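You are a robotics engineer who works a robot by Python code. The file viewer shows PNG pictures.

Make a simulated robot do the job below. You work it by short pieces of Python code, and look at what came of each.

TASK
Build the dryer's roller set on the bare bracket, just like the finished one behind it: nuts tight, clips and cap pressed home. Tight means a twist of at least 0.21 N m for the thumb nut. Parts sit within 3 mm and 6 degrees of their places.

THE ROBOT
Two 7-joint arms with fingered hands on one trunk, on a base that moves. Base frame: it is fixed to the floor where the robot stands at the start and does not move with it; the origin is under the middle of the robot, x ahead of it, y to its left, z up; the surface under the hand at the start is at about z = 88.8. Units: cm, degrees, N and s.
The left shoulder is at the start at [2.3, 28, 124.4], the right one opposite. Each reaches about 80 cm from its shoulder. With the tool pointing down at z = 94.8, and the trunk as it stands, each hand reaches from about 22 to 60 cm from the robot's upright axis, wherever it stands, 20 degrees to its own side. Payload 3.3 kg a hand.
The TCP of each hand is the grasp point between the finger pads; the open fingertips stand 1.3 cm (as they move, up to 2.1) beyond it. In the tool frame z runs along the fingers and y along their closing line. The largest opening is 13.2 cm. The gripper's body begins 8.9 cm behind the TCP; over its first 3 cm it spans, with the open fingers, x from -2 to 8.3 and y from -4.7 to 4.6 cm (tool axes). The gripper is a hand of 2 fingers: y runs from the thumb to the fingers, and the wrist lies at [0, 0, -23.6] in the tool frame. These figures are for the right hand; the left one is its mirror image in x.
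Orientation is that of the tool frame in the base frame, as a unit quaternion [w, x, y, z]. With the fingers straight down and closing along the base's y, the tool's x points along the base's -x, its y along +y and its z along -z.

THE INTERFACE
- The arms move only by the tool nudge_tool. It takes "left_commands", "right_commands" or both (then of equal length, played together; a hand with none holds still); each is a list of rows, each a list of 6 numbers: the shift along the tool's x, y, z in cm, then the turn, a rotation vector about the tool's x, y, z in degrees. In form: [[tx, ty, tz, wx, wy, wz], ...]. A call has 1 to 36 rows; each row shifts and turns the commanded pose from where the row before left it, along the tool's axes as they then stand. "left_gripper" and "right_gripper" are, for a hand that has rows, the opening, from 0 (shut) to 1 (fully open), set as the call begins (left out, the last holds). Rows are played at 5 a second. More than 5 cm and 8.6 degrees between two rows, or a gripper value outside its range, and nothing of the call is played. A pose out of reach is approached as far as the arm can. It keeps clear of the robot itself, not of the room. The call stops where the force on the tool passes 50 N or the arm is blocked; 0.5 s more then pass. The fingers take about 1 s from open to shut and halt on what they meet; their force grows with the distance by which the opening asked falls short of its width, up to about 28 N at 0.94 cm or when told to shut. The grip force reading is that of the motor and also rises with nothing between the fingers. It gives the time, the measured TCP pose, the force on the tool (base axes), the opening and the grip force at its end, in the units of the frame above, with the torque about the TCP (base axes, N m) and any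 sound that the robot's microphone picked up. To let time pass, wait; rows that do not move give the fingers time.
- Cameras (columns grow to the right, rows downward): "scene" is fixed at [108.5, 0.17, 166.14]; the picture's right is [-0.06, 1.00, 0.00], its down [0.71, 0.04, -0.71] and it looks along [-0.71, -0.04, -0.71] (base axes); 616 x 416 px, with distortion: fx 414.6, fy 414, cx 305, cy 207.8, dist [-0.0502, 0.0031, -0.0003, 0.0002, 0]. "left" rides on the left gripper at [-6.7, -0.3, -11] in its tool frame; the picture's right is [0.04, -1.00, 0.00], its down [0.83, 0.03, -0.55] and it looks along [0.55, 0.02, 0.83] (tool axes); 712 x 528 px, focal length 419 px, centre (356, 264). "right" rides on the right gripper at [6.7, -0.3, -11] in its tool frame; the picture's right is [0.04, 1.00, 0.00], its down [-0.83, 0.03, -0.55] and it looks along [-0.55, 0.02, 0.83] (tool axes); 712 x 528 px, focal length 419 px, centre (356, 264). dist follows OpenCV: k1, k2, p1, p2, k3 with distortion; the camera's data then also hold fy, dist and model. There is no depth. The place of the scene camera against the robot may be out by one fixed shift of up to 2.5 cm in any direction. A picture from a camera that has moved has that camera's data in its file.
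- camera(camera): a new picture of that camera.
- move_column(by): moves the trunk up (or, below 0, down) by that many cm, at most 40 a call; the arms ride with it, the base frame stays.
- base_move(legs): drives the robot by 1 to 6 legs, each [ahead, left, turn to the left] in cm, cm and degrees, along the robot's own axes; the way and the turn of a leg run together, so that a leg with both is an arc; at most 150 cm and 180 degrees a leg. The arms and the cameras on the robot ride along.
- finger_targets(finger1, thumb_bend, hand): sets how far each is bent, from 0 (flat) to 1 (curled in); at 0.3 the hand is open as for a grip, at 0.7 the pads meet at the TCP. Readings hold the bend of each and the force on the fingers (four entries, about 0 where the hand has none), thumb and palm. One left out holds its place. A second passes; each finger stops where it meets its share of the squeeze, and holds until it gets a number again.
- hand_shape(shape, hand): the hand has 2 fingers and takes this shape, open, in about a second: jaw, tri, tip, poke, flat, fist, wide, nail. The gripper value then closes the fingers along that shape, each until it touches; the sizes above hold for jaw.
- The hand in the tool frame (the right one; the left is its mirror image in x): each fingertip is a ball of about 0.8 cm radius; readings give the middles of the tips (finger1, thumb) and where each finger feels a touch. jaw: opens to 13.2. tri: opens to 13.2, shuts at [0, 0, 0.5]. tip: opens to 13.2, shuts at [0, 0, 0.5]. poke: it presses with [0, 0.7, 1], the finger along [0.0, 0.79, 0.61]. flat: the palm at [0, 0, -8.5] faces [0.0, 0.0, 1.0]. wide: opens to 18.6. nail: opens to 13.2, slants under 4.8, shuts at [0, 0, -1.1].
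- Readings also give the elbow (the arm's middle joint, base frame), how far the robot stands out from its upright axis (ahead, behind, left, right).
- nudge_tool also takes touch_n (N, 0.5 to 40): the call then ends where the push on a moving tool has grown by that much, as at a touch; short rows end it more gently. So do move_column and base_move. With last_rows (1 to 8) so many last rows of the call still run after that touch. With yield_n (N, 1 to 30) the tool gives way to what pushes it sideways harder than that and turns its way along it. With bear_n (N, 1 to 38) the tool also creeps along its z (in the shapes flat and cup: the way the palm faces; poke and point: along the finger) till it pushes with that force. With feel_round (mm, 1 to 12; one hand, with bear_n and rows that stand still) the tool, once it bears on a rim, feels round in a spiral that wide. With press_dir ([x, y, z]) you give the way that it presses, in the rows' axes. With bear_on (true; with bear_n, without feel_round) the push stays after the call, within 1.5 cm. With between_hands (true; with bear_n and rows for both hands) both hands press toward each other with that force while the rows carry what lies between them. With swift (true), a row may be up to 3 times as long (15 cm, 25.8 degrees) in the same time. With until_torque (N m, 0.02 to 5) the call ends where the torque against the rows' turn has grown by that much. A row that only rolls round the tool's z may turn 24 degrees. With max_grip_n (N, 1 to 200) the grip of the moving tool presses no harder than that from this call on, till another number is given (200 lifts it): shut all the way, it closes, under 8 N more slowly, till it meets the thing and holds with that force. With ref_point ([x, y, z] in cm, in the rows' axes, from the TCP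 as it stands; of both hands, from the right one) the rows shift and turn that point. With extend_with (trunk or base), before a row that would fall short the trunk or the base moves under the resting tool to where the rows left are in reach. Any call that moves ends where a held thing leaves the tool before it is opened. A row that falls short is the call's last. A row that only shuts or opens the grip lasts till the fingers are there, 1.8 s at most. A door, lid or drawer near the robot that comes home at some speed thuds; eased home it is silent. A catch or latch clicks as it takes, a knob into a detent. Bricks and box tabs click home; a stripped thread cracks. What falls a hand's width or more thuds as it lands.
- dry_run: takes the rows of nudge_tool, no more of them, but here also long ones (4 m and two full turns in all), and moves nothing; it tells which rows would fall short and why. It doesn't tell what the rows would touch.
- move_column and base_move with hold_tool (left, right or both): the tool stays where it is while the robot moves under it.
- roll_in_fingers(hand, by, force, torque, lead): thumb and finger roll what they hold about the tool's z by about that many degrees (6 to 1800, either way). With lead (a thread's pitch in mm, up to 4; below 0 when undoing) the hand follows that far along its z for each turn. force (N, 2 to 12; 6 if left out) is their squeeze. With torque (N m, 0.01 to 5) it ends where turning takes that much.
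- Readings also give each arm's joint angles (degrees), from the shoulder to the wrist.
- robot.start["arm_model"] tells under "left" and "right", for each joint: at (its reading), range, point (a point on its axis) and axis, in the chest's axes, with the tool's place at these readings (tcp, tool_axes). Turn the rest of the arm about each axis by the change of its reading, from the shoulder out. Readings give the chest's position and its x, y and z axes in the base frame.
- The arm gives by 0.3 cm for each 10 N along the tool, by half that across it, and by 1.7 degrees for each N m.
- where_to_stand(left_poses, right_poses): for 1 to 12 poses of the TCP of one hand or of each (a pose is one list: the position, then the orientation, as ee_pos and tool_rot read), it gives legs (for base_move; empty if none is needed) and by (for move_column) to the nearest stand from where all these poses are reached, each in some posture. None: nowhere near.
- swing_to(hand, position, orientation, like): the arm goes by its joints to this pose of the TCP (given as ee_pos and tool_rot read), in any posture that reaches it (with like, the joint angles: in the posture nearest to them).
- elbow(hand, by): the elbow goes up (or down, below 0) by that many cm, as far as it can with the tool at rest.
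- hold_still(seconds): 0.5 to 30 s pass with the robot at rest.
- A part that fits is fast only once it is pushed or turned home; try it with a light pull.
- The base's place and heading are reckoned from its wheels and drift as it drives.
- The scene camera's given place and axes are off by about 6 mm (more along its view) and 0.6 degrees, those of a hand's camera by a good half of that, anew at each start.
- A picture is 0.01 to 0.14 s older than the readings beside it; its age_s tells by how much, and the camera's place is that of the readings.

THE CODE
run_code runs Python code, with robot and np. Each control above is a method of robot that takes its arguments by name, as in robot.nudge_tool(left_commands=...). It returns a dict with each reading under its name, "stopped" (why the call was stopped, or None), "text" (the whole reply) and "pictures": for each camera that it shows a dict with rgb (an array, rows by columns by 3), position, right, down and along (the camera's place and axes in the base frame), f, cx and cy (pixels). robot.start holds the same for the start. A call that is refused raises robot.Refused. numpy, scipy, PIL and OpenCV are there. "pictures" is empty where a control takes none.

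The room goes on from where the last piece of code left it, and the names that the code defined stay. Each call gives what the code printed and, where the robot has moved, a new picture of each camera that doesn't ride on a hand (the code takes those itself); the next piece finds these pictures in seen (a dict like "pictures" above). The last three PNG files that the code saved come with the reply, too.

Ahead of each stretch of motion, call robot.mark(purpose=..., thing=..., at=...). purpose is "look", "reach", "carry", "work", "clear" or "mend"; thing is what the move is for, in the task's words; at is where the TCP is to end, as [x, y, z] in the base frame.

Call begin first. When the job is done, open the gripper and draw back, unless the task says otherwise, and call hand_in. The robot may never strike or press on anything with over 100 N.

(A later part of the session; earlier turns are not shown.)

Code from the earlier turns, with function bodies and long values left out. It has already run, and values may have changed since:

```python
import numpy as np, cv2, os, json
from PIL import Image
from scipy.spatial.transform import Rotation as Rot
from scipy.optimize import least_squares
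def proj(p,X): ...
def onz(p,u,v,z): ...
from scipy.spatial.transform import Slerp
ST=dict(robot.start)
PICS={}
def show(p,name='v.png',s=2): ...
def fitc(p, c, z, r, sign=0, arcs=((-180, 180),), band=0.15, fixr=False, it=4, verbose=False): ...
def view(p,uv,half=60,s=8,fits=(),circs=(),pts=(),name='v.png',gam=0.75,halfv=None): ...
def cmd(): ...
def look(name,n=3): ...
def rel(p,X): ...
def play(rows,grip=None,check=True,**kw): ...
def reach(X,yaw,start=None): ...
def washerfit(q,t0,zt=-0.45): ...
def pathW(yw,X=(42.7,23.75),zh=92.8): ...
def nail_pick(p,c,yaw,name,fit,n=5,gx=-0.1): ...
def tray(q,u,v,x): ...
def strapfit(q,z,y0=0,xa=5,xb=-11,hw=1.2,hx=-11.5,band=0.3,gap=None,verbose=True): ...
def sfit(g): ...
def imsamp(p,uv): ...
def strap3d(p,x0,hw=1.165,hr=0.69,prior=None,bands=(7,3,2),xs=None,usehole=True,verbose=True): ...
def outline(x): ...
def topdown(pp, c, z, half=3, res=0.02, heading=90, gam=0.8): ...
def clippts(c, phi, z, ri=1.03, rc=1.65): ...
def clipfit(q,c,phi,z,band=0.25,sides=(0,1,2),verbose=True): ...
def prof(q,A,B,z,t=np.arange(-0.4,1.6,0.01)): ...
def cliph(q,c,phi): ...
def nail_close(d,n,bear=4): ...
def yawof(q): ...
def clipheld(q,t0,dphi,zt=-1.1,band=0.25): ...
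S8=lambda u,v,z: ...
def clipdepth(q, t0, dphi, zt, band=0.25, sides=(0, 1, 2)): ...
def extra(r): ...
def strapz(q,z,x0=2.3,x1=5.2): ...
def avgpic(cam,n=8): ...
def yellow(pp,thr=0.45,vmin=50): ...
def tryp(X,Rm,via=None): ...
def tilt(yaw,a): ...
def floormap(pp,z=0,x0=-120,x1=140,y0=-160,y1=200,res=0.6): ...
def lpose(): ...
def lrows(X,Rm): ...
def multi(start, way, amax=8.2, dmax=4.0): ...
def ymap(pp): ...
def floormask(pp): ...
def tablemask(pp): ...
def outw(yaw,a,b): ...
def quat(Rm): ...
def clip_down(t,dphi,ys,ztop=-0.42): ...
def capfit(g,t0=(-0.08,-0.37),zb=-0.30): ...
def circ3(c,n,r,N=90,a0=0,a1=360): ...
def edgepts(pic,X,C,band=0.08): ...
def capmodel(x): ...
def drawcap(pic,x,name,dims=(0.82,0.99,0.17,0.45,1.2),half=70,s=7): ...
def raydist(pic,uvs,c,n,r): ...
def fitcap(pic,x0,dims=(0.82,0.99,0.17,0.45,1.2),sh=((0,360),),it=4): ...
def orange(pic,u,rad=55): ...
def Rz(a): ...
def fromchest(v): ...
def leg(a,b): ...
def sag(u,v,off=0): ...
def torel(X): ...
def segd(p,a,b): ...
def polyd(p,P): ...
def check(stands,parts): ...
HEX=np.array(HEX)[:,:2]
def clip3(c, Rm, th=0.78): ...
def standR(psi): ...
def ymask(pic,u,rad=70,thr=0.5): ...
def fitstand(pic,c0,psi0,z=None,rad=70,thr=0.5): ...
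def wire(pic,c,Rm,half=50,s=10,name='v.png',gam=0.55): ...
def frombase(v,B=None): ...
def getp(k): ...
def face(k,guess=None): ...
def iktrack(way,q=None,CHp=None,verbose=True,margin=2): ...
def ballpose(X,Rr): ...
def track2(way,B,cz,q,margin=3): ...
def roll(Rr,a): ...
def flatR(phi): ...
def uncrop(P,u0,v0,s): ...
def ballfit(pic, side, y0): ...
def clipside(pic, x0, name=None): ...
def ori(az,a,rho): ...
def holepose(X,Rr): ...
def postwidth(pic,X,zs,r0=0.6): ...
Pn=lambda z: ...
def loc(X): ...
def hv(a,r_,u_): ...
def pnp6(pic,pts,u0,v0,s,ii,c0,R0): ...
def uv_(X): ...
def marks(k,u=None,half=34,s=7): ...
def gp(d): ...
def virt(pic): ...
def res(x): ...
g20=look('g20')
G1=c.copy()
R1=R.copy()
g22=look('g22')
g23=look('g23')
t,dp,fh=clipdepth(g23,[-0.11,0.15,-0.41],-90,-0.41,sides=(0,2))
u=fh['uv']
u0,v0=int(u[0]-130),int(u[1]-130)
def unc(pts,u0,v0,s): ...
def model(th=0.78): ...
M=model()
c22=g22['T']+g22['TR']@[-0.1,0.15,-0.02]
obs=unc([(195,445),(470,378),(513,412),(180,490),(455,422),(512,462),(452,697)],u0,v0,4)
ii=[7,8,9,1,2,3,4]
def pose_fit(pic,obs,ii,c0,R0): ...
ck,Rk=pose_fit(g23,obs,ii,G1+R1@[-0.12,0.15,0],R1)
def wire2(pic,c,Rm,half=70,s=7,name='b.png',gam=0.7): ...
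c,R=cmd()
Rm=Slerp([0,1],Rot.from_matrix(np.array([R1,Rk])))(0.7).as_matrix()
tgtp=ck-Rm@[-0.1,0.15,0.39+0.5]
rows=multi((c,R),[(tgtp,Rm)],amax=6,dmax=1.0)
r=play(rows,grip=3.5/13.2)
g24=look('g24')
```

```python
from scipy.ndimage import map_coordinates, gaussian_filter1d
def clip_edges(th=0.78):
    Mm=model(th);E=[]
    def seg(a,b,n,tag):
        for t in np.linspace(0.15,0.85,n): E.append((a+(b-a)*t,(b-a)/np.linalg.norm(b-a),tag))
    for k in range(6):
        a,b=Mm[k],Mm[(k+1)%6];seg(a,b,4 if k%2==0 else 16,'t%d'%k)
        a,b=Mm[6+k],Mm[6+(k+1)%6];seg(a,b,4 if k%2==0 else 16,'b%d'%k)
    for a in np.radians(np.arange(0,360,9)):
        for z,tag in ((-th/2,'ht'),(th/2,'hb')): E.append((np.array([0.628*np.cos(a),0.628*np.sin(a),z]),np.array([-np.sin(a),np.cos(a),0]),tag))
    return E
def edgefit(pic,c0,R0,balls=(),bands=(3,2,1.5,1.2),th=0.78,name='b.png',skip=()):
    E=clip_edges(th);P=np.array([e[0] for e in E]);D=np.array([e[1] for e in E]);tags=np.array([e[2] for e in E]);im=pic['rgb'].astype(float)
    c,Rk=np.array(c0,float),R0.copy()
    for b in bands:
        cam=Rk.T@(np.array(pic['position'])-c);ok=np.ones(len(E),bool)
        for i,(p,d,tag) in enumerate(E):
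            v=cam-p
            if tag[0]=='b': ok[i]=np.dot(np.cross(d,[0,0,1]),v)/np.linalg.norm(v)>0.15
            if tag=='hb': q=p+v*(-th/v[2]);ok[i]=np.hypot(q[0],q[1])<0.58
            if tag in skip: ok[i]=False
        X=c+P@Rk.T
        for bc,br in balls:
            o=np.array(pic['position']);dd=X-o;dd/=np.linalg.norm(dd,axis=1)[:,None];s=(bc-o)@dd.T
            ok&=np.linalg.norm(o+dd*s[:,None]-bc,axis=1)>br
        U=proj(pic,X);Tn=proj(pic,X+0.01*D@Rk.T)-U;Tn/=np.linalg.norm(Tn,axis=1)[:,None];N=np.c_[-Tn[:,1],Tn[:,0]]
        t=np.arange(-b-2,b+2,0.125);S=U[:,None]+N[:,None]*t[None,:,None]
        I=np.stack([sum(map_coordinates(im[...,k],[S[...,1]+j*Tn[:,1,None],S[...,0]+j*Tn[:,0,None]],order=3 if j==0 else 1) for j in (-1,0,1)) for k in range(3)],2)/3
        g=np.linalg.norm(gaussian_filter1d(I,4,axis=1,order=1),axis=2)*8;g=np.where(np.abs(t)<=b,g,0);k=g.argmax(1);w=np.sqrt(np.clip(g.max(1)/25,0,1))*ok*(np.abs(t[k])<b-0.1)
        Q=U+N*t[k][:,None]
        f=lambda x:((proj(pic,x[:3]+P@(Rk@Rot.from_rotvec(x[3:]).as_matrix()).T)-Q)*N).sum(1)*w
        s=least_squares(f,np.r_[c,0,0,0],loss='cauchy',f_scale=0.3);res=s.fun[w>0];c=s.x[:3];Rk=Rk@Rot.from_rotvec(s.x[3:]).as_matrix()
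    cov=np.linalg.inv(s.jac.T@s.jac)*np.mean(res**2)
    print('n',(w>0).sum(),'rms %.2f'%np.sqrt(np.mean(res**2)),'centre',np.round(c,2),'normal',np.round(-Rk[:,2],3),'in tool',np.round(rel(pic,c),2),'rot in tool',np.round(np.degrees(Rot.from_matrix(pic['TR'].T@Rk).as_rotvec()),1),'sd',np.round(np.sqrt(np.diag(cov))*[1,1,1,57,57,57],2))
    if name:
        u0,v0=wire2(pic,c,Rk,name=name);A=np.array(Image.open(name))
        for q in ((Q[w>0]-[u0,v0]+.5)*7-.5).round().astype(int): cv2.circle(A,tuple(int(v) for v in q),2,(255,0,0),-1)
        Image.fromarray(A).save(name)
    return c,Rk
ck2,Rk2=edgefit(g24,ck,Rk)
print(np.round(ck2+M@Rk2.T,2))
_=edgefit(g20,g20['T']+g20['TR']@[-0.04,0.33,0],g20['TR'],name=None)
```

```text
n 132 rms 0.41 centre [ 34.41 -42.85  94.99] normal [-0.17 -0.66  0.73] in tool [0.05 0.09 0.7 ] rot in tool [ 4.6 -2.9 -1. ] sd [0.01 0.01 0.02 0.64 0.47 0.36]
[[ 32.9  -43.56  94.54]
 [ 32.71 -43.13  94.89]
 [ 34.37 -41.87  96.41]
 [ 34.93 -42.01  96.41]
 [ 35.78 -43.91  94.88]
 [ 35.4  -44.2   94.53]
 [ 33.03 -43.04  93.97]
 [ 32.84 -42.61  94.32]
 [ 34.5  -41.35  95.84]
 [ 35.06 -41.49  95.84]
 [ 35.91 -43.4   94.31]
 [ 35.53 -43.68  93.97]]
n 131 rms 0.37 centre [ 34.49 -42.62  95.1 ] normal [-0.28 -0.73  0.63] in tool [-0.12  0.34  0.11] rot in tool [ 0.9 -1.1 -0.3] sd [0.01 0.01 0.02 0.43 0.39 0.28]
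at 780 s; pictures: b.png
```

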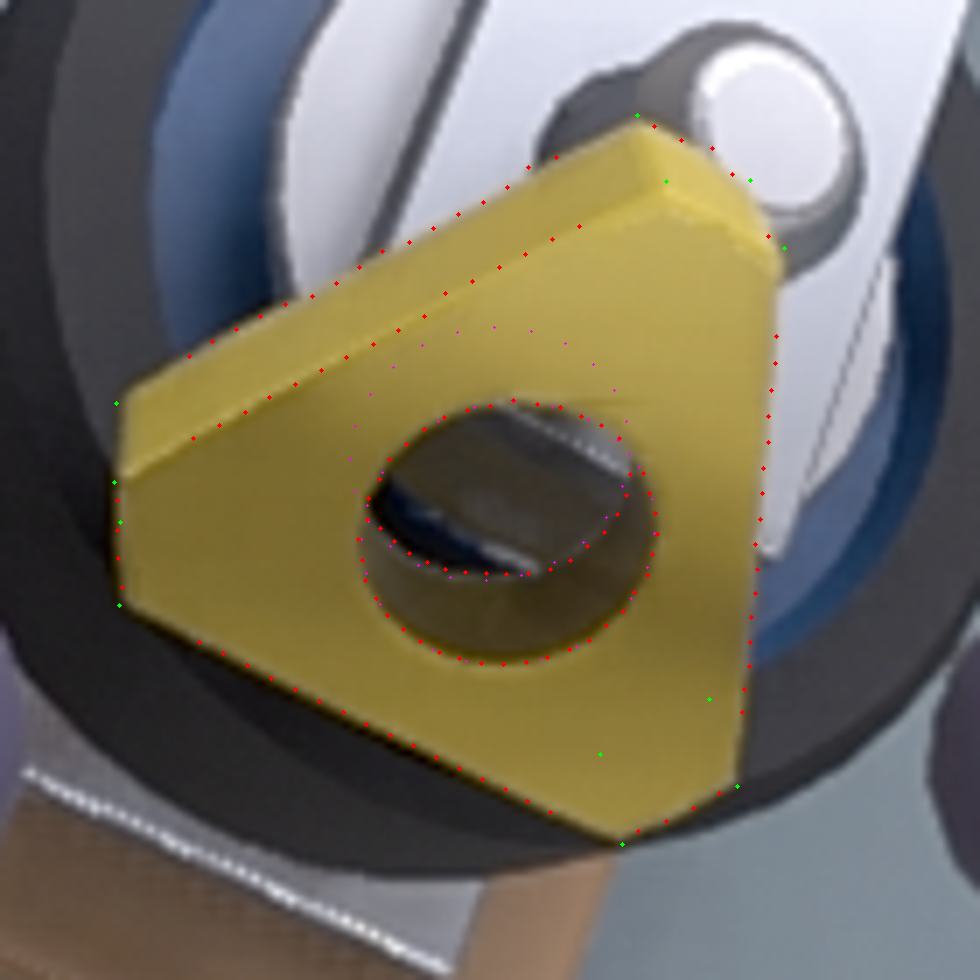

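```python
ks=list(PICS.keys())
for k in ks[-95:]:
    try:
        q=getp(k);ys=[y for y in yellow(q,0.3) if y[1]>1500]
        print(k,np.round(q['T'],1),'tilt %.0f'%np.degrees(np.arccos(-q['TR'][2,2])),[(np.round(y[0]).tolist(),int(y[1])) for y in ys][:2])
    except Exception as e: print(k,'err',str(e)[:40])
```

```text
g_clip1 [57.2 15.4 89.1] tilt 0 [([375, 251], 6639), ([406, 515], 1602)]
c_clip1 [57.4 15.3 88.3] tilt 0 [([371, 260], 6994)]
l_clip1 [57.5 15.4 90.6] tilt 0 [([371, 258], 6804), ([399, 487], 2003)]
l_clip1b [57.5 15.4 90.6] tilt 0 [([371, 258], 6808), ([399, 487], 2002)]
h_postA_clip [ 34.5 -39.8  97.4] tilt 1 [([360, 276], 1558)]
m_clip1 [ 34.5 -39.8  97.4] tilt 1 []
h_clip1b [ 41.4 -41.6  90.9] tilt 0 [([359, 212], 4239)]
g_clip1b [ 41.7 -41.4  88.3] tilt 0 [([354, 243], 6216)]
c_clip1b [ 41.6 -41.4  88.3] tilt 0 [([349, 246], 5573)]
l_clip1c [ 41.5 -41.4  89.7] tilt 0 [([350, 246], 5773)]
h_postA_clip2 [ 34.1 -41.6  96.9] tilt 0 [([351, 246], 5874)]
s_postA_clip [ 34.  -41.5  95.1] tilt 0 [([350, 244], 5800)]
p1_postA_clip [ 34.1 -41.5  94.7] tilt 0 [([352, 244], 5606)]
p2_postA_clip [ 34.1 -41.6  93.9] tilt 0 [([351, 255], 6359)]
p3_postA_clip [ 34.  -41.8  94.1] tilt 0 [([353, 260], 7862)]
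p4_postA_clip [ 34.  -41.7  94.1] tilt 0 []
search0 [ 34.1 -41.6  98.1] tilt 0 []
search1 [ 27.1 -19.8 110.1] tilt 0 []
h_clip2 [69.8  5.  91.4] tilt 0 [([375, 218], 4944)]
g_clip2 [69.8  5.3 89.3] tilt 0 [([369, 245], 6537)]
c_clip2 [69.8  5.3 89.3] tilt 0 [([366, 245], 6314)]
l_clip2 [69.7  5.2 90.8] tilt 0 [([367, 244], 6075)]
h_postB_clip [ 40.4 -19.8  97. ] tilt 0 [([366, 244], 6034)]
s_postB_clip [ 40.4 -19.7  95.1] tilt 0 [([367, 244], 5868)]
o_postB_clip [ 40.3 -19.9  97.3] tilt 0 [([368, 215], 4804)]
h_cap [43.  28.3 92.1] tilt 0 []
h_cap2 [43.  28.3 92.1] tilt 0 []
g_cap [43.1 28.3 89.1] tilt 0 []
c_cap [43.1 28.4 88.5] tilt 0 []
l_cap [43.1 28.4 90.4] tilt 0 []
h_pin_cap [ 29.  -27.8  97. ] tilt 0 [([691, 318], 1893)]
s_pin_cap [ 29.  -27.7  93.5] tilt 0 [([593, 148], 3788)]
s_pin_cap2 [ 29.  -27.7  93.5] tilt 0 [([594, 148], 3703)]
o_pin_cap [ 29.1 -27.7  93.7] tilt 0 [([594, 144], 3743)]
u_pin_cap [ 29.2 -28.2  96.6] tilt 0 [([565, 106], 2615)]
u2_pin_cap [ 29.2 -28.2  96.5] tilt 0 [([572, 107], 2259)]
p_pin_cap [ 29.2 -28.   95.1] tilt 0 [([583, 122], 3526)]
done_cap [ 29.2 -28.2  99. ] tilt 0 [([224, 208], 1733), ([680, 270], 3083)]
floor0 [ 38.1 -79.9 103.5] tilt 0 []
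floor1 [ 34.8 -84.8  33.1] tilt 20 []
h_clip1f [ 32.8 -80.6   3.2] tilt 0 [([358, 210], 3747)]
g_clip1f [ 33.  -80.5   0.3] tilt 0 [([353, 247], 5290)]
c_clip1f [ 32.9 -80.5   0.3] tilt 0 [([348, 250], 4449)]
l_clip1f [ 32.8 -80.5   1.8] tilt 0 [([349, 247], 4892)]
l2_clip1f [ 33.  -80.4  63.9] tilt 0 [([351, 247], 5663)]
h_postA_clip3 [ 39.4 -78.2  85.1] tilt 1 []
search2 [ 39.4 -78.2  85.1] tilt 1 []
floor2 [19.1 25.6 85.2] tilt 1 []
floor3 [19.1 25.7 23.2] tilt 1 []
h_clip1s [26.8 25.   3.8] tilt 0 [([361, 203], 2106)]
g_clip1s [27. 25. -0.] tilt 0 [([357, 261], 3691)]
c_clip1s [26.9 25.1  0.1] tilt 0 [([360, 264], 3682)]
l_clip1s [18.5 25.5 23. ] tilt 0 [([356, 263], 3505)]
l2_clip1s [18.5 25.5 87.9] tilt 0 [([355, 263], 3741)]
back_clip1s [ 36.7 -34.  101. ] tilt 0 [([356, 263], 3468)]
s_clip1s [ 43.7 -34.1  88. ] tilt 0 [([355, 262], 3576)]
o_clip1s [ 43.7 -34.1  88. ] tilt 0 [([356, 263], 3611)]
t_clip1s [ 43.  -36.9  89.3] tilt 0 [([414, 231], 4832)]
g_clip1t [ 43.3 -35.5  88.4] tilt 0 [([372, 248], 5887)]
c_clip1t [ 43.3 -35.5  88.3] tilt 0 [([368, 246], 5492)]
l_clip1t [ 43.3 -35.6  89.7] tilt 0 [([367, 245], 5825)]
h_postA_clip4 [ 35.  -41.4  96.8] tilt 0 [([365, 245], 5831)]
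s_postA_clip4 [ 35.1 -41.3  95. ] tilt 0 [([366, 246], 5683)]
o_postA_clip4 [ 35.  -41.2  95.9] tilt 0 [([363, 231], 5506)]
o2_postA_clip4 [ 35.  -41.2  95.9] tilt 0 [([365, 226], 4580)]
p_postA_clip4 [ 35.1 -41.2  95. ] tilt 0 [([367, 236], 4319)]
p2_postA_clip4 [ 35.2 -41.2  94.4] tilt 0 [([365, 229], 3402)]
o3_postA_clip4 [ 35.  -41.2  97.2] tilt 0 [([365, 212], 4673)]
g_turnA [ 35.3 -41.2  95.1] tilt 0 [([372, 250], 5948)]
c_turnA [ 35.2 -41.3  95.1] tilt 0 [([368, 247], 5659)]
o_turnA [ 35.2 -41.1  95.1] tilt 0 [([367, 245], 6053)]
t_flipA [ 35.4 -40.1  95.7] tilt 76 [([362, 259], 3256)]
g_flipA [ 35.4 -40.   95.2] tilt 76 [([364, 277], 3190)]
c_flipA [ 35.4 -39.9  95.2] tilt 76 [([365, 278], 3535)]
l_flipA [ 35.4 -39.8  95.6] tilt 76 [([365, 276], 3815)]
o_flipA [ 35.5 -39.9  95.2] tilt 76 [([369, 277], 3472)]
g2_flipA [ 35.5 -40.2  95.1] tilt 76 [([365, 276], 3172)]
c2_flipA [ 35.5 -40.1  95.1] tilt 76 [([363, 278], 3157)]
l2_flipA [ 35.4 -39.9  96.8] tilt 76 [([360, 275], 3623)]
h_flipA [ 35.7 -40.2  98.2] tilt 101 [([367, 263], 5824)]
s_flipA [ 35.8 -40.4  95.7] tilt 103 [([370, 249], 8089)]
s2_flipA [ 35.8 -40.4  95.7] tilt 103 [([372, 255], 8237)]
s3_flipA [ 35.8 -40.4  95.7] tilt 103 [([372, 255], 8232)]
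e1_flipA [ 36.2 -40.1  95.7] tilt 103 [([389, 278], 7829)]
e2_flipA [ 36.2 -40.1  95.7] tilt 103 [([389, 279], 7865)]
e3_flipA [ 36.2 -40.1  95.7] tilt 103 [([389, 279], 7785)]
e4_flipA [ 36.5 -39.9  95.8] tilt 103 [([393, 323], 9890)]
e5_flipA [ 36.5 -39.9  95.8] tilt 103 [([393, 324], 9951)]
h_leanA [ 33.6 -44.6  96.7] tilt 52 [([176, 24], 1721), ([363, 207], 4521)]
g_leanA [ 34.1 -42.6  95.1] tilt 53 [([163, 28], 3059), ([374, 244], 5793)]
g20 [ 34.1 -42.6  95.1] tilt 53 [([163, 28], 2978), ([374, 244], 5811)]
g21 [ 34.1 -42.6  95.1] tilt 53 [([159, 29], 3506), ([369, 244], 5233)]
g22 [ 34.  -43.1  96.4] tilt 52 [([165, 35], 3968), ([369, 245], 5693)]
g23 [ 34.3 -42.9  97.8] tilt 41 [([339, 236], 2376)]
g24 [ 34.2 -43.4  95.4] tilt 48 [([365, 229], 5473)]
at 780 s; pictures: none, as the robot has not moved
```

```python
DIM=dict(ri=1.083,rc=1.66,th=0.78,rh=0.628)
def model(th=None,D=None):
    D=D or DIM;P=np.array(clippts(np.zeros(3),-90,0,D['ri'],D['rc']))[:,:2]
    return np.array([[a,b,z] for z in (-D['th']/2,D['th']/2) for a,b in P])
def clip_edges(D=None):
    D=D or DIM;Mm=model(D=D);E=[];th=D['th']
    def seg(a,b,n,tag):
        for t in np.linspace(0.12 if n>5 else 0.3,0.88 if n>5 else 0.7,n): E.append((a+(b-a)*t,(b-a)/np.linalg.norm(b-a),tag))
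    for k in range(6):
        seg(Mm[k],Mm[(k+1)%6],3 if k%2==0 else 16,'t%d'%k);seg(Mm[6+k],Mm[6+(k+1)%6],3 if k%2==0 else 16,'b%d'%k)
    for a in np.radians(np.arange(0,360,9)):
        for z,tag in ((-th/2,'ht'),(th/2,'hb')): E.append((np.array([D['rh']*np.cos(a),D['rh']*np.sin(a),z]),np.array([-np.sin(a),np.cos(a),0]),tag))
    return np.array([e[0] for e in E]),np.array([e[1] for e in E]),np.array([e[2] for e in E])
def edgeobs(pic,c,Rk,b,balls=(),skip=(),D=None):
    D=D or DIM;P,Dd,tags=clip_edges(D);th=D['th']
    rgb=pic['rgb'].astype(float);im=rgb
    cam=Rk.T@(np.array(pic['position'])-c);ok=np.ones(len(P),bool)
    for i in range(len(P)):
        p,d,tag=P[i],Dd[i],tags[i];v=cam-p;fac=np.dot(np.cross(d,[0,0,1]),v)/np.linalg.norm(v)
        if tag[0]=='b': ok[i]=fac>0.2
        if tag[0]=='t': ok[i]=fac<-0.02
        if tag=='hb': q=p+v*(-th/v[2]);ok[i]=np.hypot(q[0],q[1])<0.5
        if tag in skip: ok[i]=False
    X=c+P@Rk.T
    for bc,br in balls:
        o=np.array(pic['position']);dd=X-o;dd/=np.linalg.norm(dd,axis=1)[:,None];s=(bc-o)@dd.T
        ok&=np.linalg.norm(o+dd*s[:,None]-bc,axis=1)>br
    U=proj(pic,X);Tn=proj(pic,X+0.01*Dd@Rk.T)-U;Tn/=np.linalg.norm(Tn,axis=1)[:,None];N=np.c_[-Tn[:,1],Tn[:,0]]
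    t=np.arange(-b-2,b+2,0.125);S=U[:,None]+N[:,None]*t[None,:,None]
    I=np.stack([sum(map_coordinates(im[...,k],[S[...,1]+j*Tn[:,1,None],S[...,0]+j*Tn[:,0,None]],order=1) for j in (-1,0,1)) for k in range(3)],2)/3
    g=np.linalg.norm(gaussian_filter1d(I,5,axis=1,order=1),axis=2)*8;g=np.where(np.abs(t)<=b,g,0);k=g.argmax(1);w=np.sqrt(np.clip(g.max(1)/20,0,1))*ok*(np.abs(t[k])<b-0.1)
    return U+N*t[k][:,None],N,w
def edgefit(pic,c0,R0,balls=(),bands=(3,2,1.5),name='b.png',skip=(),verbose=True):
    P=clip_edges()[0];c,Rk=np.array(c0,float),R0.copy()
    for b in bands:
        Q,N,w=edgeobs(pic,c,Rk,b,balls,skip)
        f=lambda x:((proj(pic,x[:3]+P@(Rk@Rot.from_rotvec(x[3:]).as_matrix()).T)-Q)*N).sum(1)*w
        s=least_squares(f,np.r_[c,0,0,0],loss='cauchy',f_scale=0.3);res=s.fun[w>0];c=s.x[:3];Rk=Rk@Rot.from_rotvec(s.x[3:]).as_matrix()
    if verbose: print('n',(w>0).sum(),'rms %.2f'%np.sqrt(np.mean(res**2)),'centre',np.round(c,2),'normal',np.round(-Rk[:,2],3),'in tool',np.round(rel(pic,c),2),'rot in tool',np.round(np.degrees(Rot.from_matrix(pic['TR'].T@Rk).as_rotvec()),1))
    if name:
        u0,v0=wire2(pic,c,Rk,name=name);A=np.array(Image.open(name))
        for q in ((Q[w>0]-[u0,v0]+.5)*7-.5).round().astype(int): cv2.circle(A,tuple(int(v) for v in q),2,(255,0,0),-1)
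        Image.fromarray(A).save(name)
    return c,Rk
inits={'g_clip1t':(-0.13,0.23,-0.03),'g_clip2':(-0.13,0.15,-0.03),'g_turnA':(-0.2,0.25,-0.15),'o_turnA':(-0.13,0.1,-0.03),'o_postB_clip':(-0.13,0.2,2.1),'o3_postA_clip4':(-0.1,0.1,2.1)}
FITS={}
for k,t0 in inits.items():
    q=getp(k);print(k,end=' ')
    FITS[k]=(q,)+edgefit(q,q['T']+q['TR']@np.array(t0),q['TR'],bands=(6,4,2,1.5),name='b.png' if k=='g_clip1t' else None)
```

```text
g_clip1t n 110 rms 0.19 centre [ 43.52 -35.34  88.34] normal [-0.    0.01  1.  ] in tool [-0.15  0.24  0.01] rot in tool [ 0.3 -0.6  0.5]
g_clip2 n 107 rms 0.18 centre [69.65  5.48 89.31] normal [-0.01 -0.    1.  ] in tool [-0.06  0.19  0.04] rot in tool [ 0.3 -0.2  0.3]
g_turnA n 98 rms 0.39 centre [ 34.98 -40.93  95.09] normal [ 0. -0.  1.] in tool [-0.29  0.27  0.04] rot in tool [ 0.1 -0.3  0. ]
o_turnA n 96 rms 0.45 centre [ 35.08 -40.99  95.09] normal [-0.01 -0.01  1.  ] in tool [-0.09  0.12 -0.02] rot in tool [ 0.4 -0.5 -1.4]
o_postB_clip n 91 rms 0.41 centre [ 40.41 -19.7   95.26] normal [-0.01  0.01  1.  ] in tool [-0.1   0.19  2.03] rot in tool [ 0.8 -1.2 -0.1]
o3_postA_clip4 n 96 rms 0.39 centre [ 35.1  -41.17  95.04] normal [-0.01  0.01  1.  ] in tool [-0.12  0.07  2.19] rot in tool [ 0.2 -0.6  4.9]
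at 780 s; pictures: b.png
```

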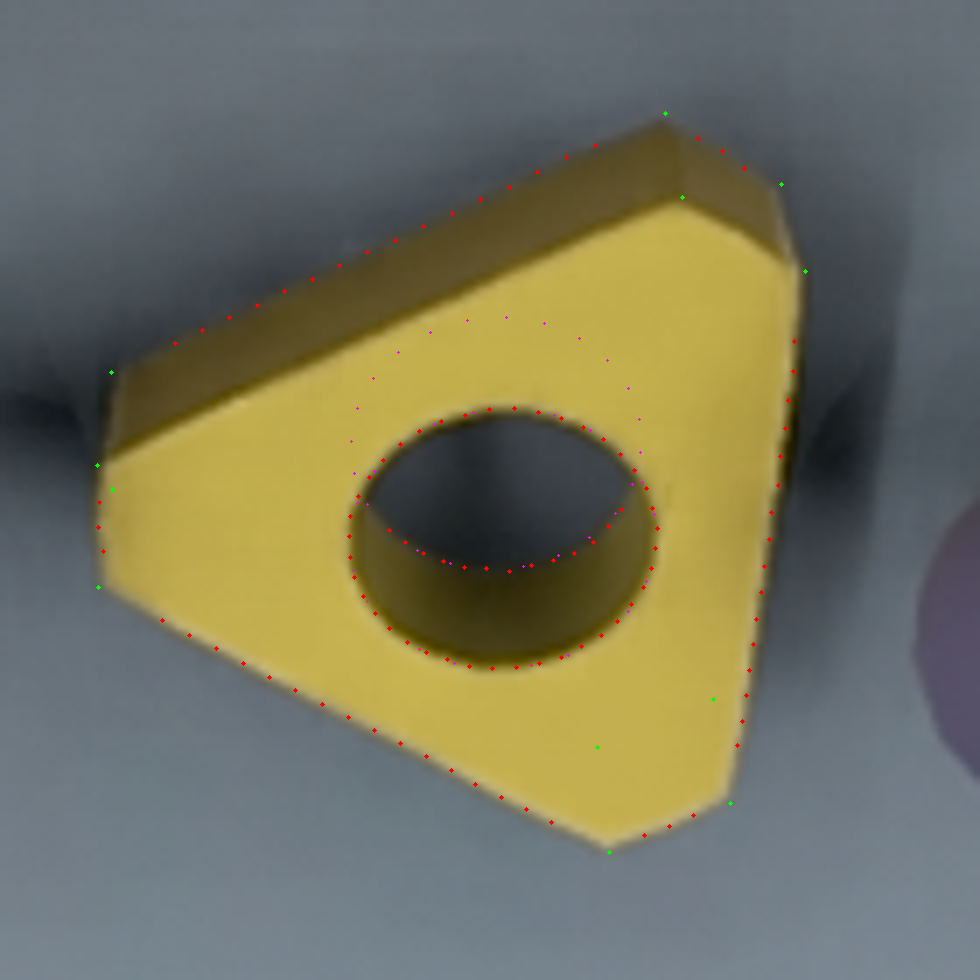

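```python
M=model()
for q,t0 in ((g20,(-0.04,0.33,0)),(g22,(-0.1,0.15,0))):
    bl=[(q['T']+q['TR']@np.array(t),0.95) for t in ([[0.0,1.69,-1.09],[-0.04,-1.99,-1.14]] if q is g22 else [])]
    edgefit(q,q['T']+q['TR']@np.array(t0),q['TR'],balls=bl,name=None)
ck2,Rk2=edgefit(g24,ck2,Rk2)
print(np.round(ck2+M@Rk2.T,2))
f1=fitc(g24,[35.12,-41.18],93.75,2.89,arcs=((-170,-30),),band=0.2);print(f1['c'],f1['r'],f1['inl'])
f2=fitc(g24,[35.12,-41.18],95.85,0.4,band=0.15);print(f2['c'],f2['r'],f2['inl'])
view(g24,proj(g24,[35.12,-41.18,94])[0],half=110,s=4,fits=[f1,f2],circs=[([35.12,-41.18,93.95],2.89)],name='a.png')
```

```text
n 108 rms 0.33 centre [ 34.48 -42.62  95.12] normal [-0.28 -0.73  0.62] in tool [-0.11  0.33  0.09] rot in tool [ 1.1 -0.6 -0. ]
n 88 rms 0.36 centre [ 34.14 -43.19  96.42] normal [-0.31 -0.75  0.58] in tool [-0.1   0.15 -0.01] rot in tool [-1.6  1.3 -0.5]
n 108 rms 0.37 centre [ 34.41 -42.86  95.  ] normal [-0.17 -0.66  0.73] in tool [0.05 0.09 0.7 ] rot in tool [ 4.5 -2.9 -0.9]
[[ 32.89 -43.56  94.55]
 [ 32.7  -43.13  94.89]
 [ 34.37 -41.87  96.42]
 [ 34.93 -42.02  96.42]
 [ 35.77 -43.92  94.89]
 [ 35.4  -44.2   94.54]
 [ 33.03 -43.04  93.98]
 [ 32.84 -42.61  94.32]
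 [ 34.5  -41.35  95.85]
 [ 35.06 -41.5   95.85]
 [ 35.9  -43.4   94.32]
 [ 35.53 -43.68  93.97]]
[ 35.16 -41.26  93.75] 2.8939426736098293 0.7142857142857143
[ 35.13 -41.23  95.85] 0.3655279656949458 0.8
at 780 s; pictures: b.png, a.png
```

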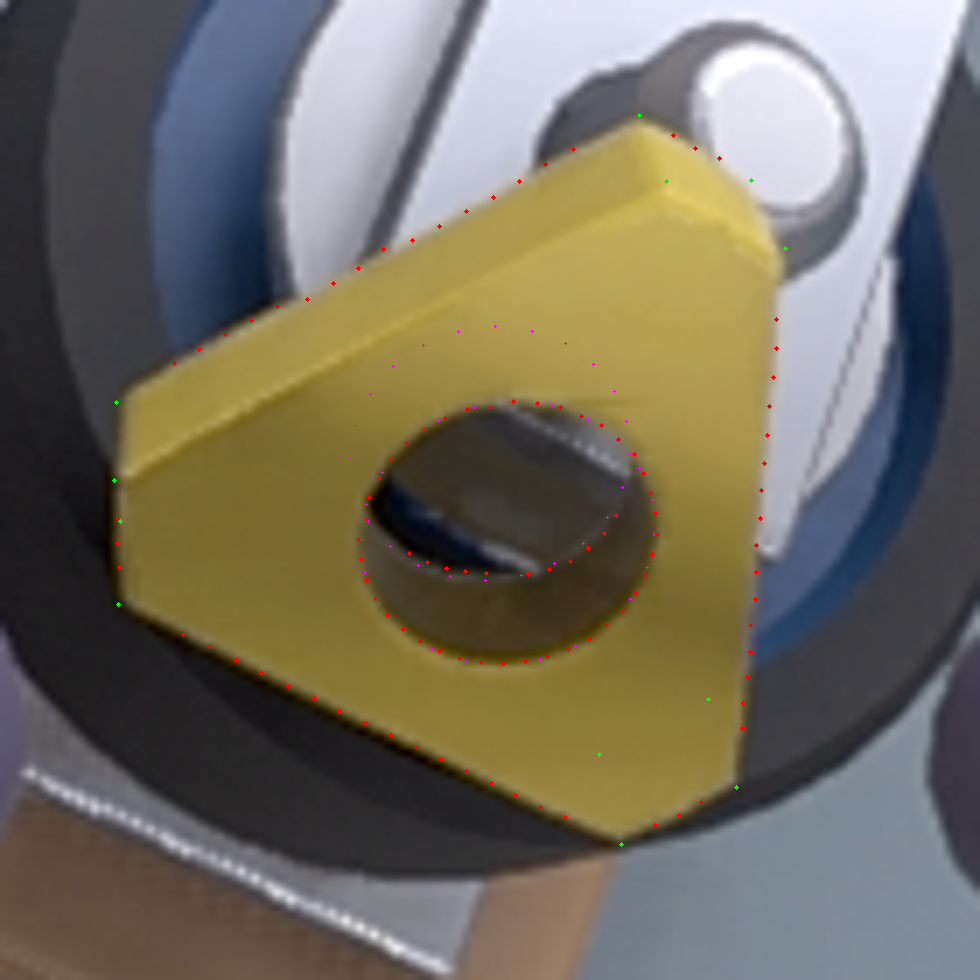

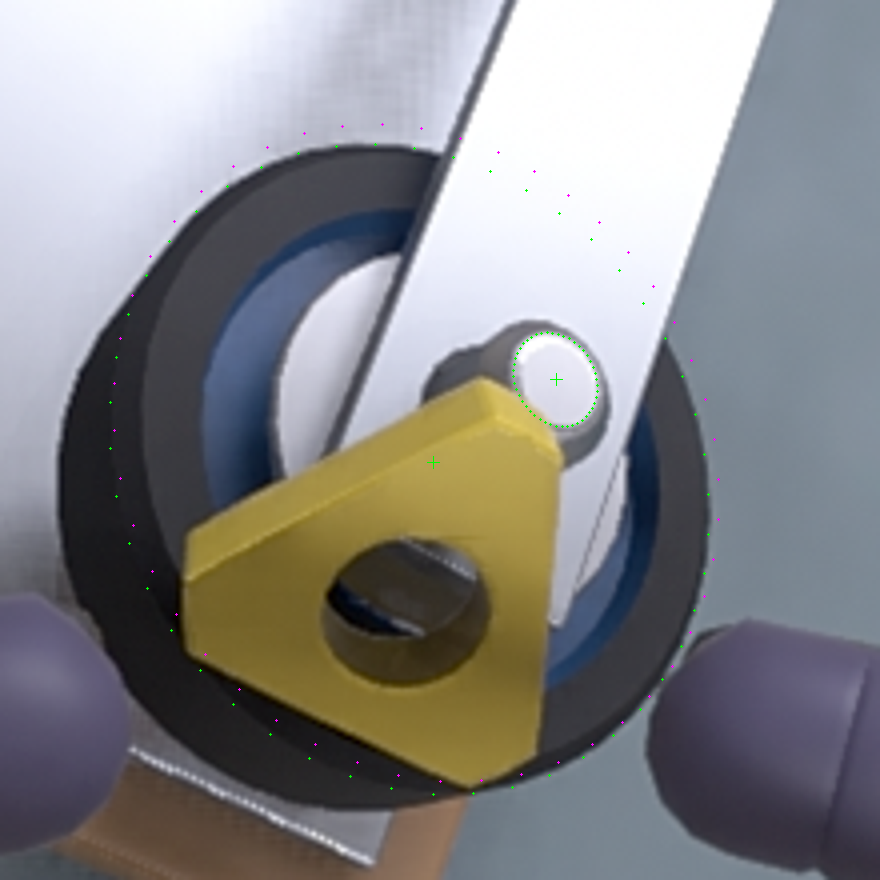

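```python
PA=np.array([35.13,-41.21])
hs=np.radians(74.85);es=np.array([np.cos(hs),np.sin(hs)]);ns=np.array([es[1],-es[0]])
# strap end corner from the picture
uu=unc([(557,625)],int(proj(g24,[35.12,-41.18,94])[0][0]-110),int(proj(g24,[35.12,-41.18,94])[0][1]-110),4)[0]
sc=onz(g24,uu[0],uu[1],94.65);print('strap corner',sc,(sc[:2]-PA)@es,(sc[:2]-PA)@ns)
def d_roller(p):
    r=np.linalg.norm(p[:2]-PA);pts=np.array([(x,93.98) for x in np.linspace(0,2.68,60)]+[(2.68+0.21*t,93.98-0.23*t) for t in np.linspace(0,1,10)]+[(2.89,z) for z in np.linspace(93.75,92,30)])
    return np.min(np.hypot(pts[:,0]-r,pts[:,1]-p[2]))
def d_strap(p):
    a,b=(p[:2]-PA)@es,(p[:2]-PA)@ns
    return np.linalg.norm([max(-1.25-a,0),max(abs(b)-1.1,0),max(p[2]-94.7,94.45-p[2],0)])
for zb in (-0.39,-0.25,-0.1,0):
  for sp in (0.6,1.1):
    th=ck2+Rk2@[0,-1.66-sp,zb];fi=ck2+Rk2@[0,1.083+sp,zb]
    tn=ck2+Rk2@[0,-1.66-sp+0.5,zb+0.78];fn=ck2+Rk2@[0,1.083+sp-0.5,zb+0.78]
    print(zb,sp,'thumb ball %.2f nail %.2f (z %.2f)'%(d_roller(th),d_roller(tn),tn[2]),'finger ball %.2f nail %.2f (z %.2f)'%(d_strap(fi),d_strap(fn),fn[2]))
```

```text
strap corner [ 36.   -42.74  94.65] -1.249120234371943 1.2367692811302469
-0.39 0.6 thumb ball 1.07 nail 0.19 (z 94.12) finger ball 1.17 nail 0.42 (z 95.12)
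-0.39 1.1 thumb ball 1.31 nail 0.40 (z 93.95) finger ball 1.43 nail 0.60 (z 95.29)
-0.25 0.6 thumb ball 0.95 nail 0.07 (z 94.01) finger ball 1.06 nail 0.32 (z 95.02)
-0.25 1.1 thumb ball 1.20 nail 0.29 (z 93.84) finger ball 1.33 nail 0.49 (z 95.19)
-0.1 0.6 thumb ball 0.81 nail 0.06 (z 93.91) finger ball 0.95 nail 0.21 (z 94.91)
-0.1 1.1 thumb ball 1.09 nail 0.21 (z 93.73) finger ball 1.23 nail 0.39 (z 95.08)
0 0.6 thumb ball 0.73 nail 0.15 (z 93.83) finger ball 0.88 nail 0.13 (z 94.83)
0 1.1 thumb ball 1.02 nail 0.16 (z 93.66) finger ball 1.17 nail 0.31 (z 95.00)
at 780 s; pictures: none, as the robot has not moved
```

```python
def ballpts(q,t,r=0.8):
    bc=q['T']+q['TR']@np.array(t);d=bc-np.array(q['position']);d/=np.linalg.norm(d);a=np.cross(d,[0,0,1]);a/=np.linalg.norm(a);b=np.cross(d,a)
    return [bc+r*(a*np.cos(x)+b*np.sin(x)) for x in np.arange(36)*np.pi/18]
A=view(g24,(364,265),half=130,halfv=60,s=4,pts=ballpts(g24,[0.0,2.45,-1.02])+ballpts(g24,[0,-2.55,-1.02]),name=None)
B=view(g22,(364,265),half=130,halfv=60,s=4,pts=ballpts(g22,[0.0,1.69,-1.09])+ballpts(g22,[0,-1.99,-1.14]),name=None)
Image.fromarray(np.vstack([A,B])).save('a.png')
```

```text
at 780 s; pictures: a.png
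```

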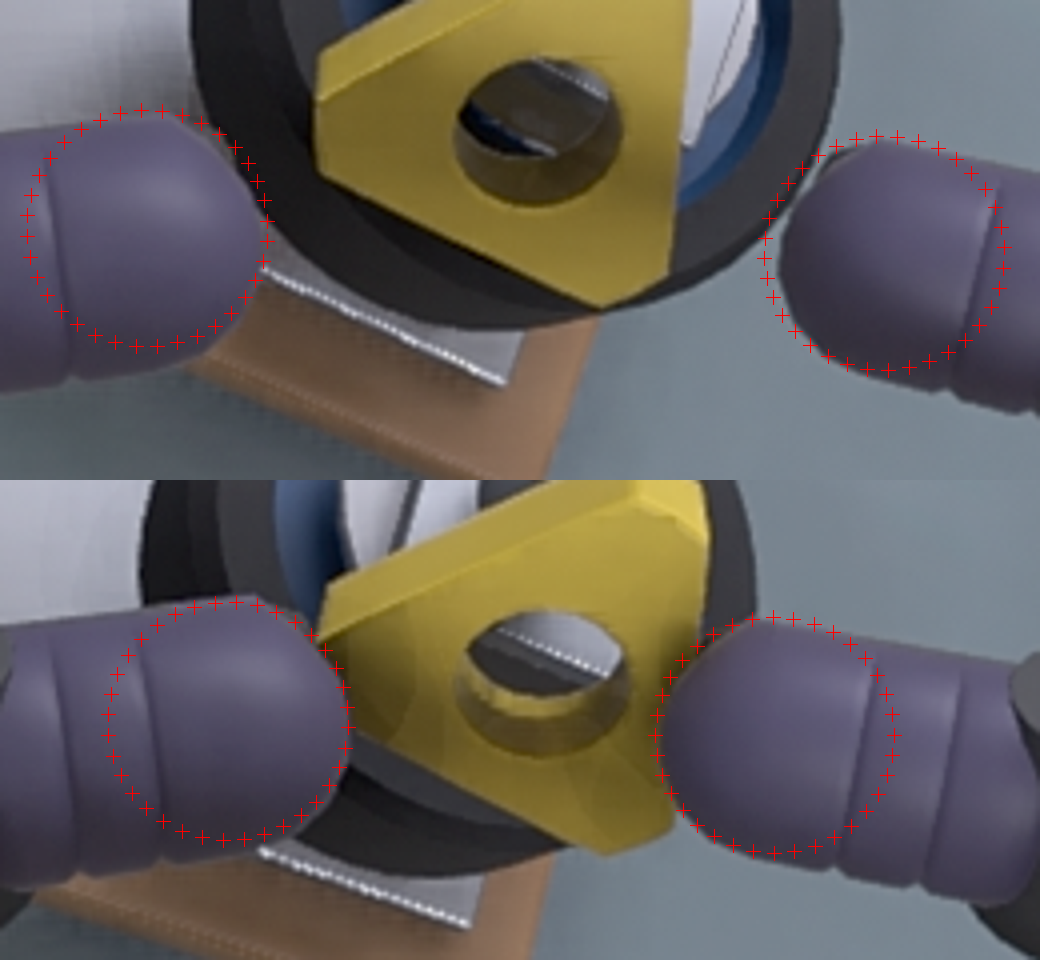

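```python
c,R=g24['T'],g24['TR']
Pg=ck2-Rk2@[-0.03,0.17,-0.93]
rows=multi((c,R),[(Pg-Rk2[:,2]*1.0,Rk2),(Pg,Rk2)],amax=3,dmax=0.4);print(np.round(rows,2))
r=play(rows,touch_n=3);extra(r)
g25=look('g25');show(g25,'a.png',1.5)
def balls(q,r=0.95): return [(q['T']+q['TR']@np.array(t),r) for t in ST['right_fingertips']]
ck3,Rk3=edgefit(g25,ck2,Rk2,balls=balls(g25))
print(ST['right_fingertips'],ST['right_width'],ST['right_finger forces'],ST['right_joint angles'])
```

```text
[[ 0.02 -0.01  0.1   0.79 -0.51 -0.16]
 [ 0.04 -0.02  0.21  1.58 -1.02 -0.32]
 [ 0.03 -0.02  0.28  1.98 -1.27 -0.4 ]
 [ 0.02 -0.01  0.3   0.12 -0.08 -0.02]
 [ 0.    0.    0.32  0.    0.    0.  ]
 [-0.01  0.    0.27  0.    0.    0.  ]
 [-0.01  0.    0.14  0.    0.    0.  ]]
t 781.7 p [34.31, -42.21, 94.17] yaw -81.9 tilt 43.4 F [-0.5, 0.2, 0.9] w 3.46 g 0.2 stop: None
[]
n 109 rms 0.39 centre [ 34.33 -42.87  95.13] normal [-0.17 -0.68  0.71] in tool [ 0.02  0.19 -1.03] rot in tool [0.  1.4 0.1]
[[0.04, 2.43, -1.02], [-0.01, -2.55, -1.02]] 3.46 [0.1, 0.0, 0.0, 0.0, 0.1, 0.1] [-56.3, 106.3, -13.6, 88.3, 14.1, 43.1, 110.5]
at 782 s; pictures: scene, a.png, b.png
```

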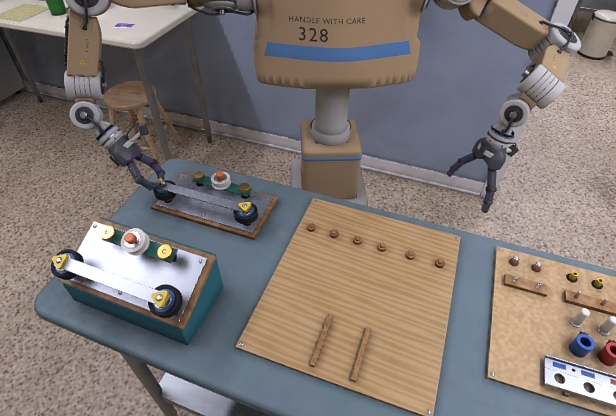

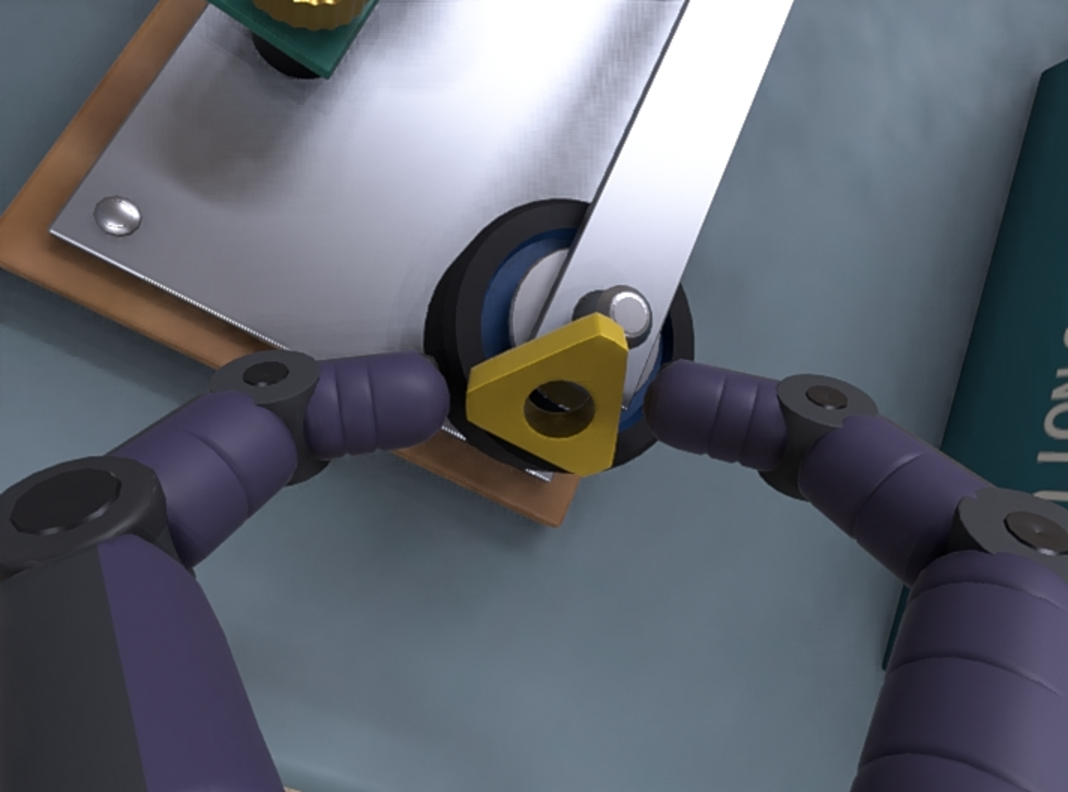

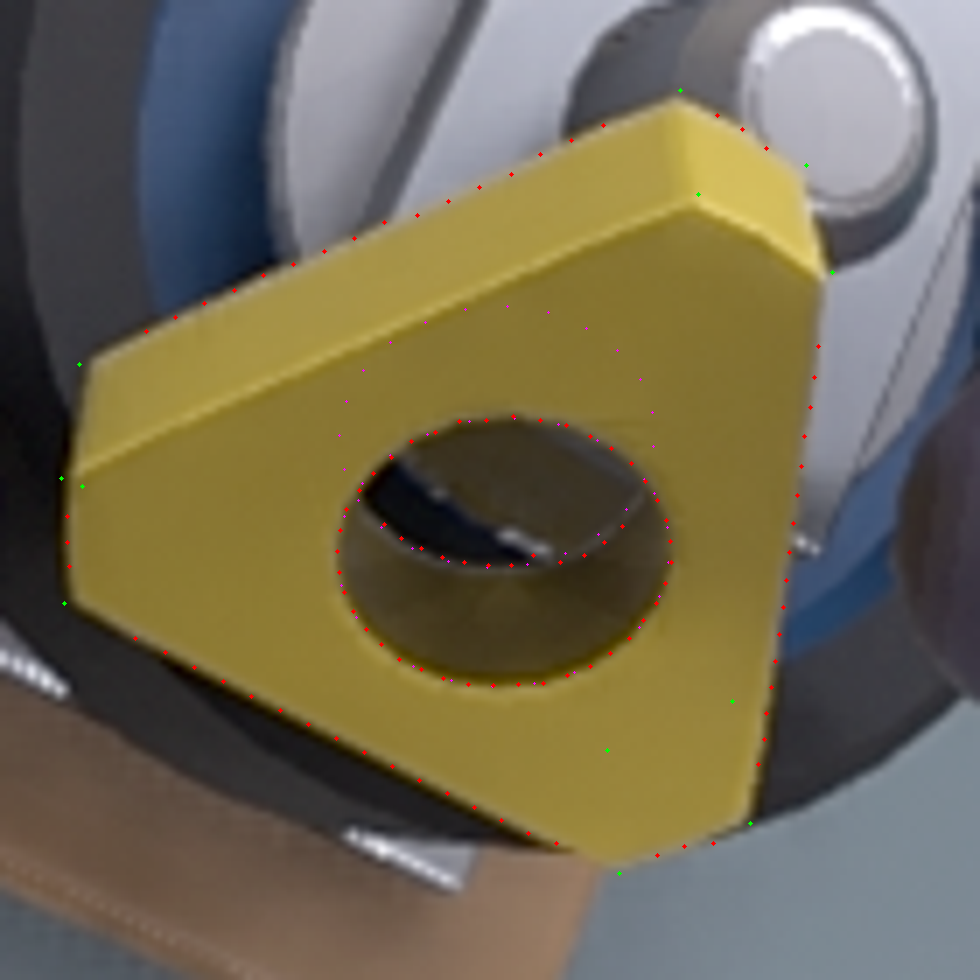

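```python
r=play([[0]*6]*7,grip=0,max_grip_n=6);extra(r)
g26=look('g26');show(g26,'a.png',1.5)
ck4,Rk4=edgefit(g26,ck3,Rk3,balls=balls(g26),bands=(5,3,2,1.5))
print(ST['right_fingertips'],ST['right_touch'],ST['right_width'],ST['right_finger forces'],ST['right_mean force'])
```

```text
t 784.2 p [34.22, -42.39, 94.19] yaw -81.8 tilt 43.3 F [-4.8, -3.7, -0.3] w 1.28 g 5.7 stop: None
[]
n 30 rms 0.45 centre [ 34.13 -42.97  95.34] normal [-0.13 -0.69  0.71] in tool [ 0.21  0.26 -1.22] rot in tool [ 1.8  2.5 -0.6]
[[0.06, 1.03, -1.37], [0.03, -1.69, -1.14]] [None, [-0.01, -1.17, -0.46]] 1.28 [0.0, 0.0, 0.1, 0.0, 5.5, 0.0] [-1.29, -0.87, 0.41]
at 784 s; pictures: scene, a.png, b.png
```

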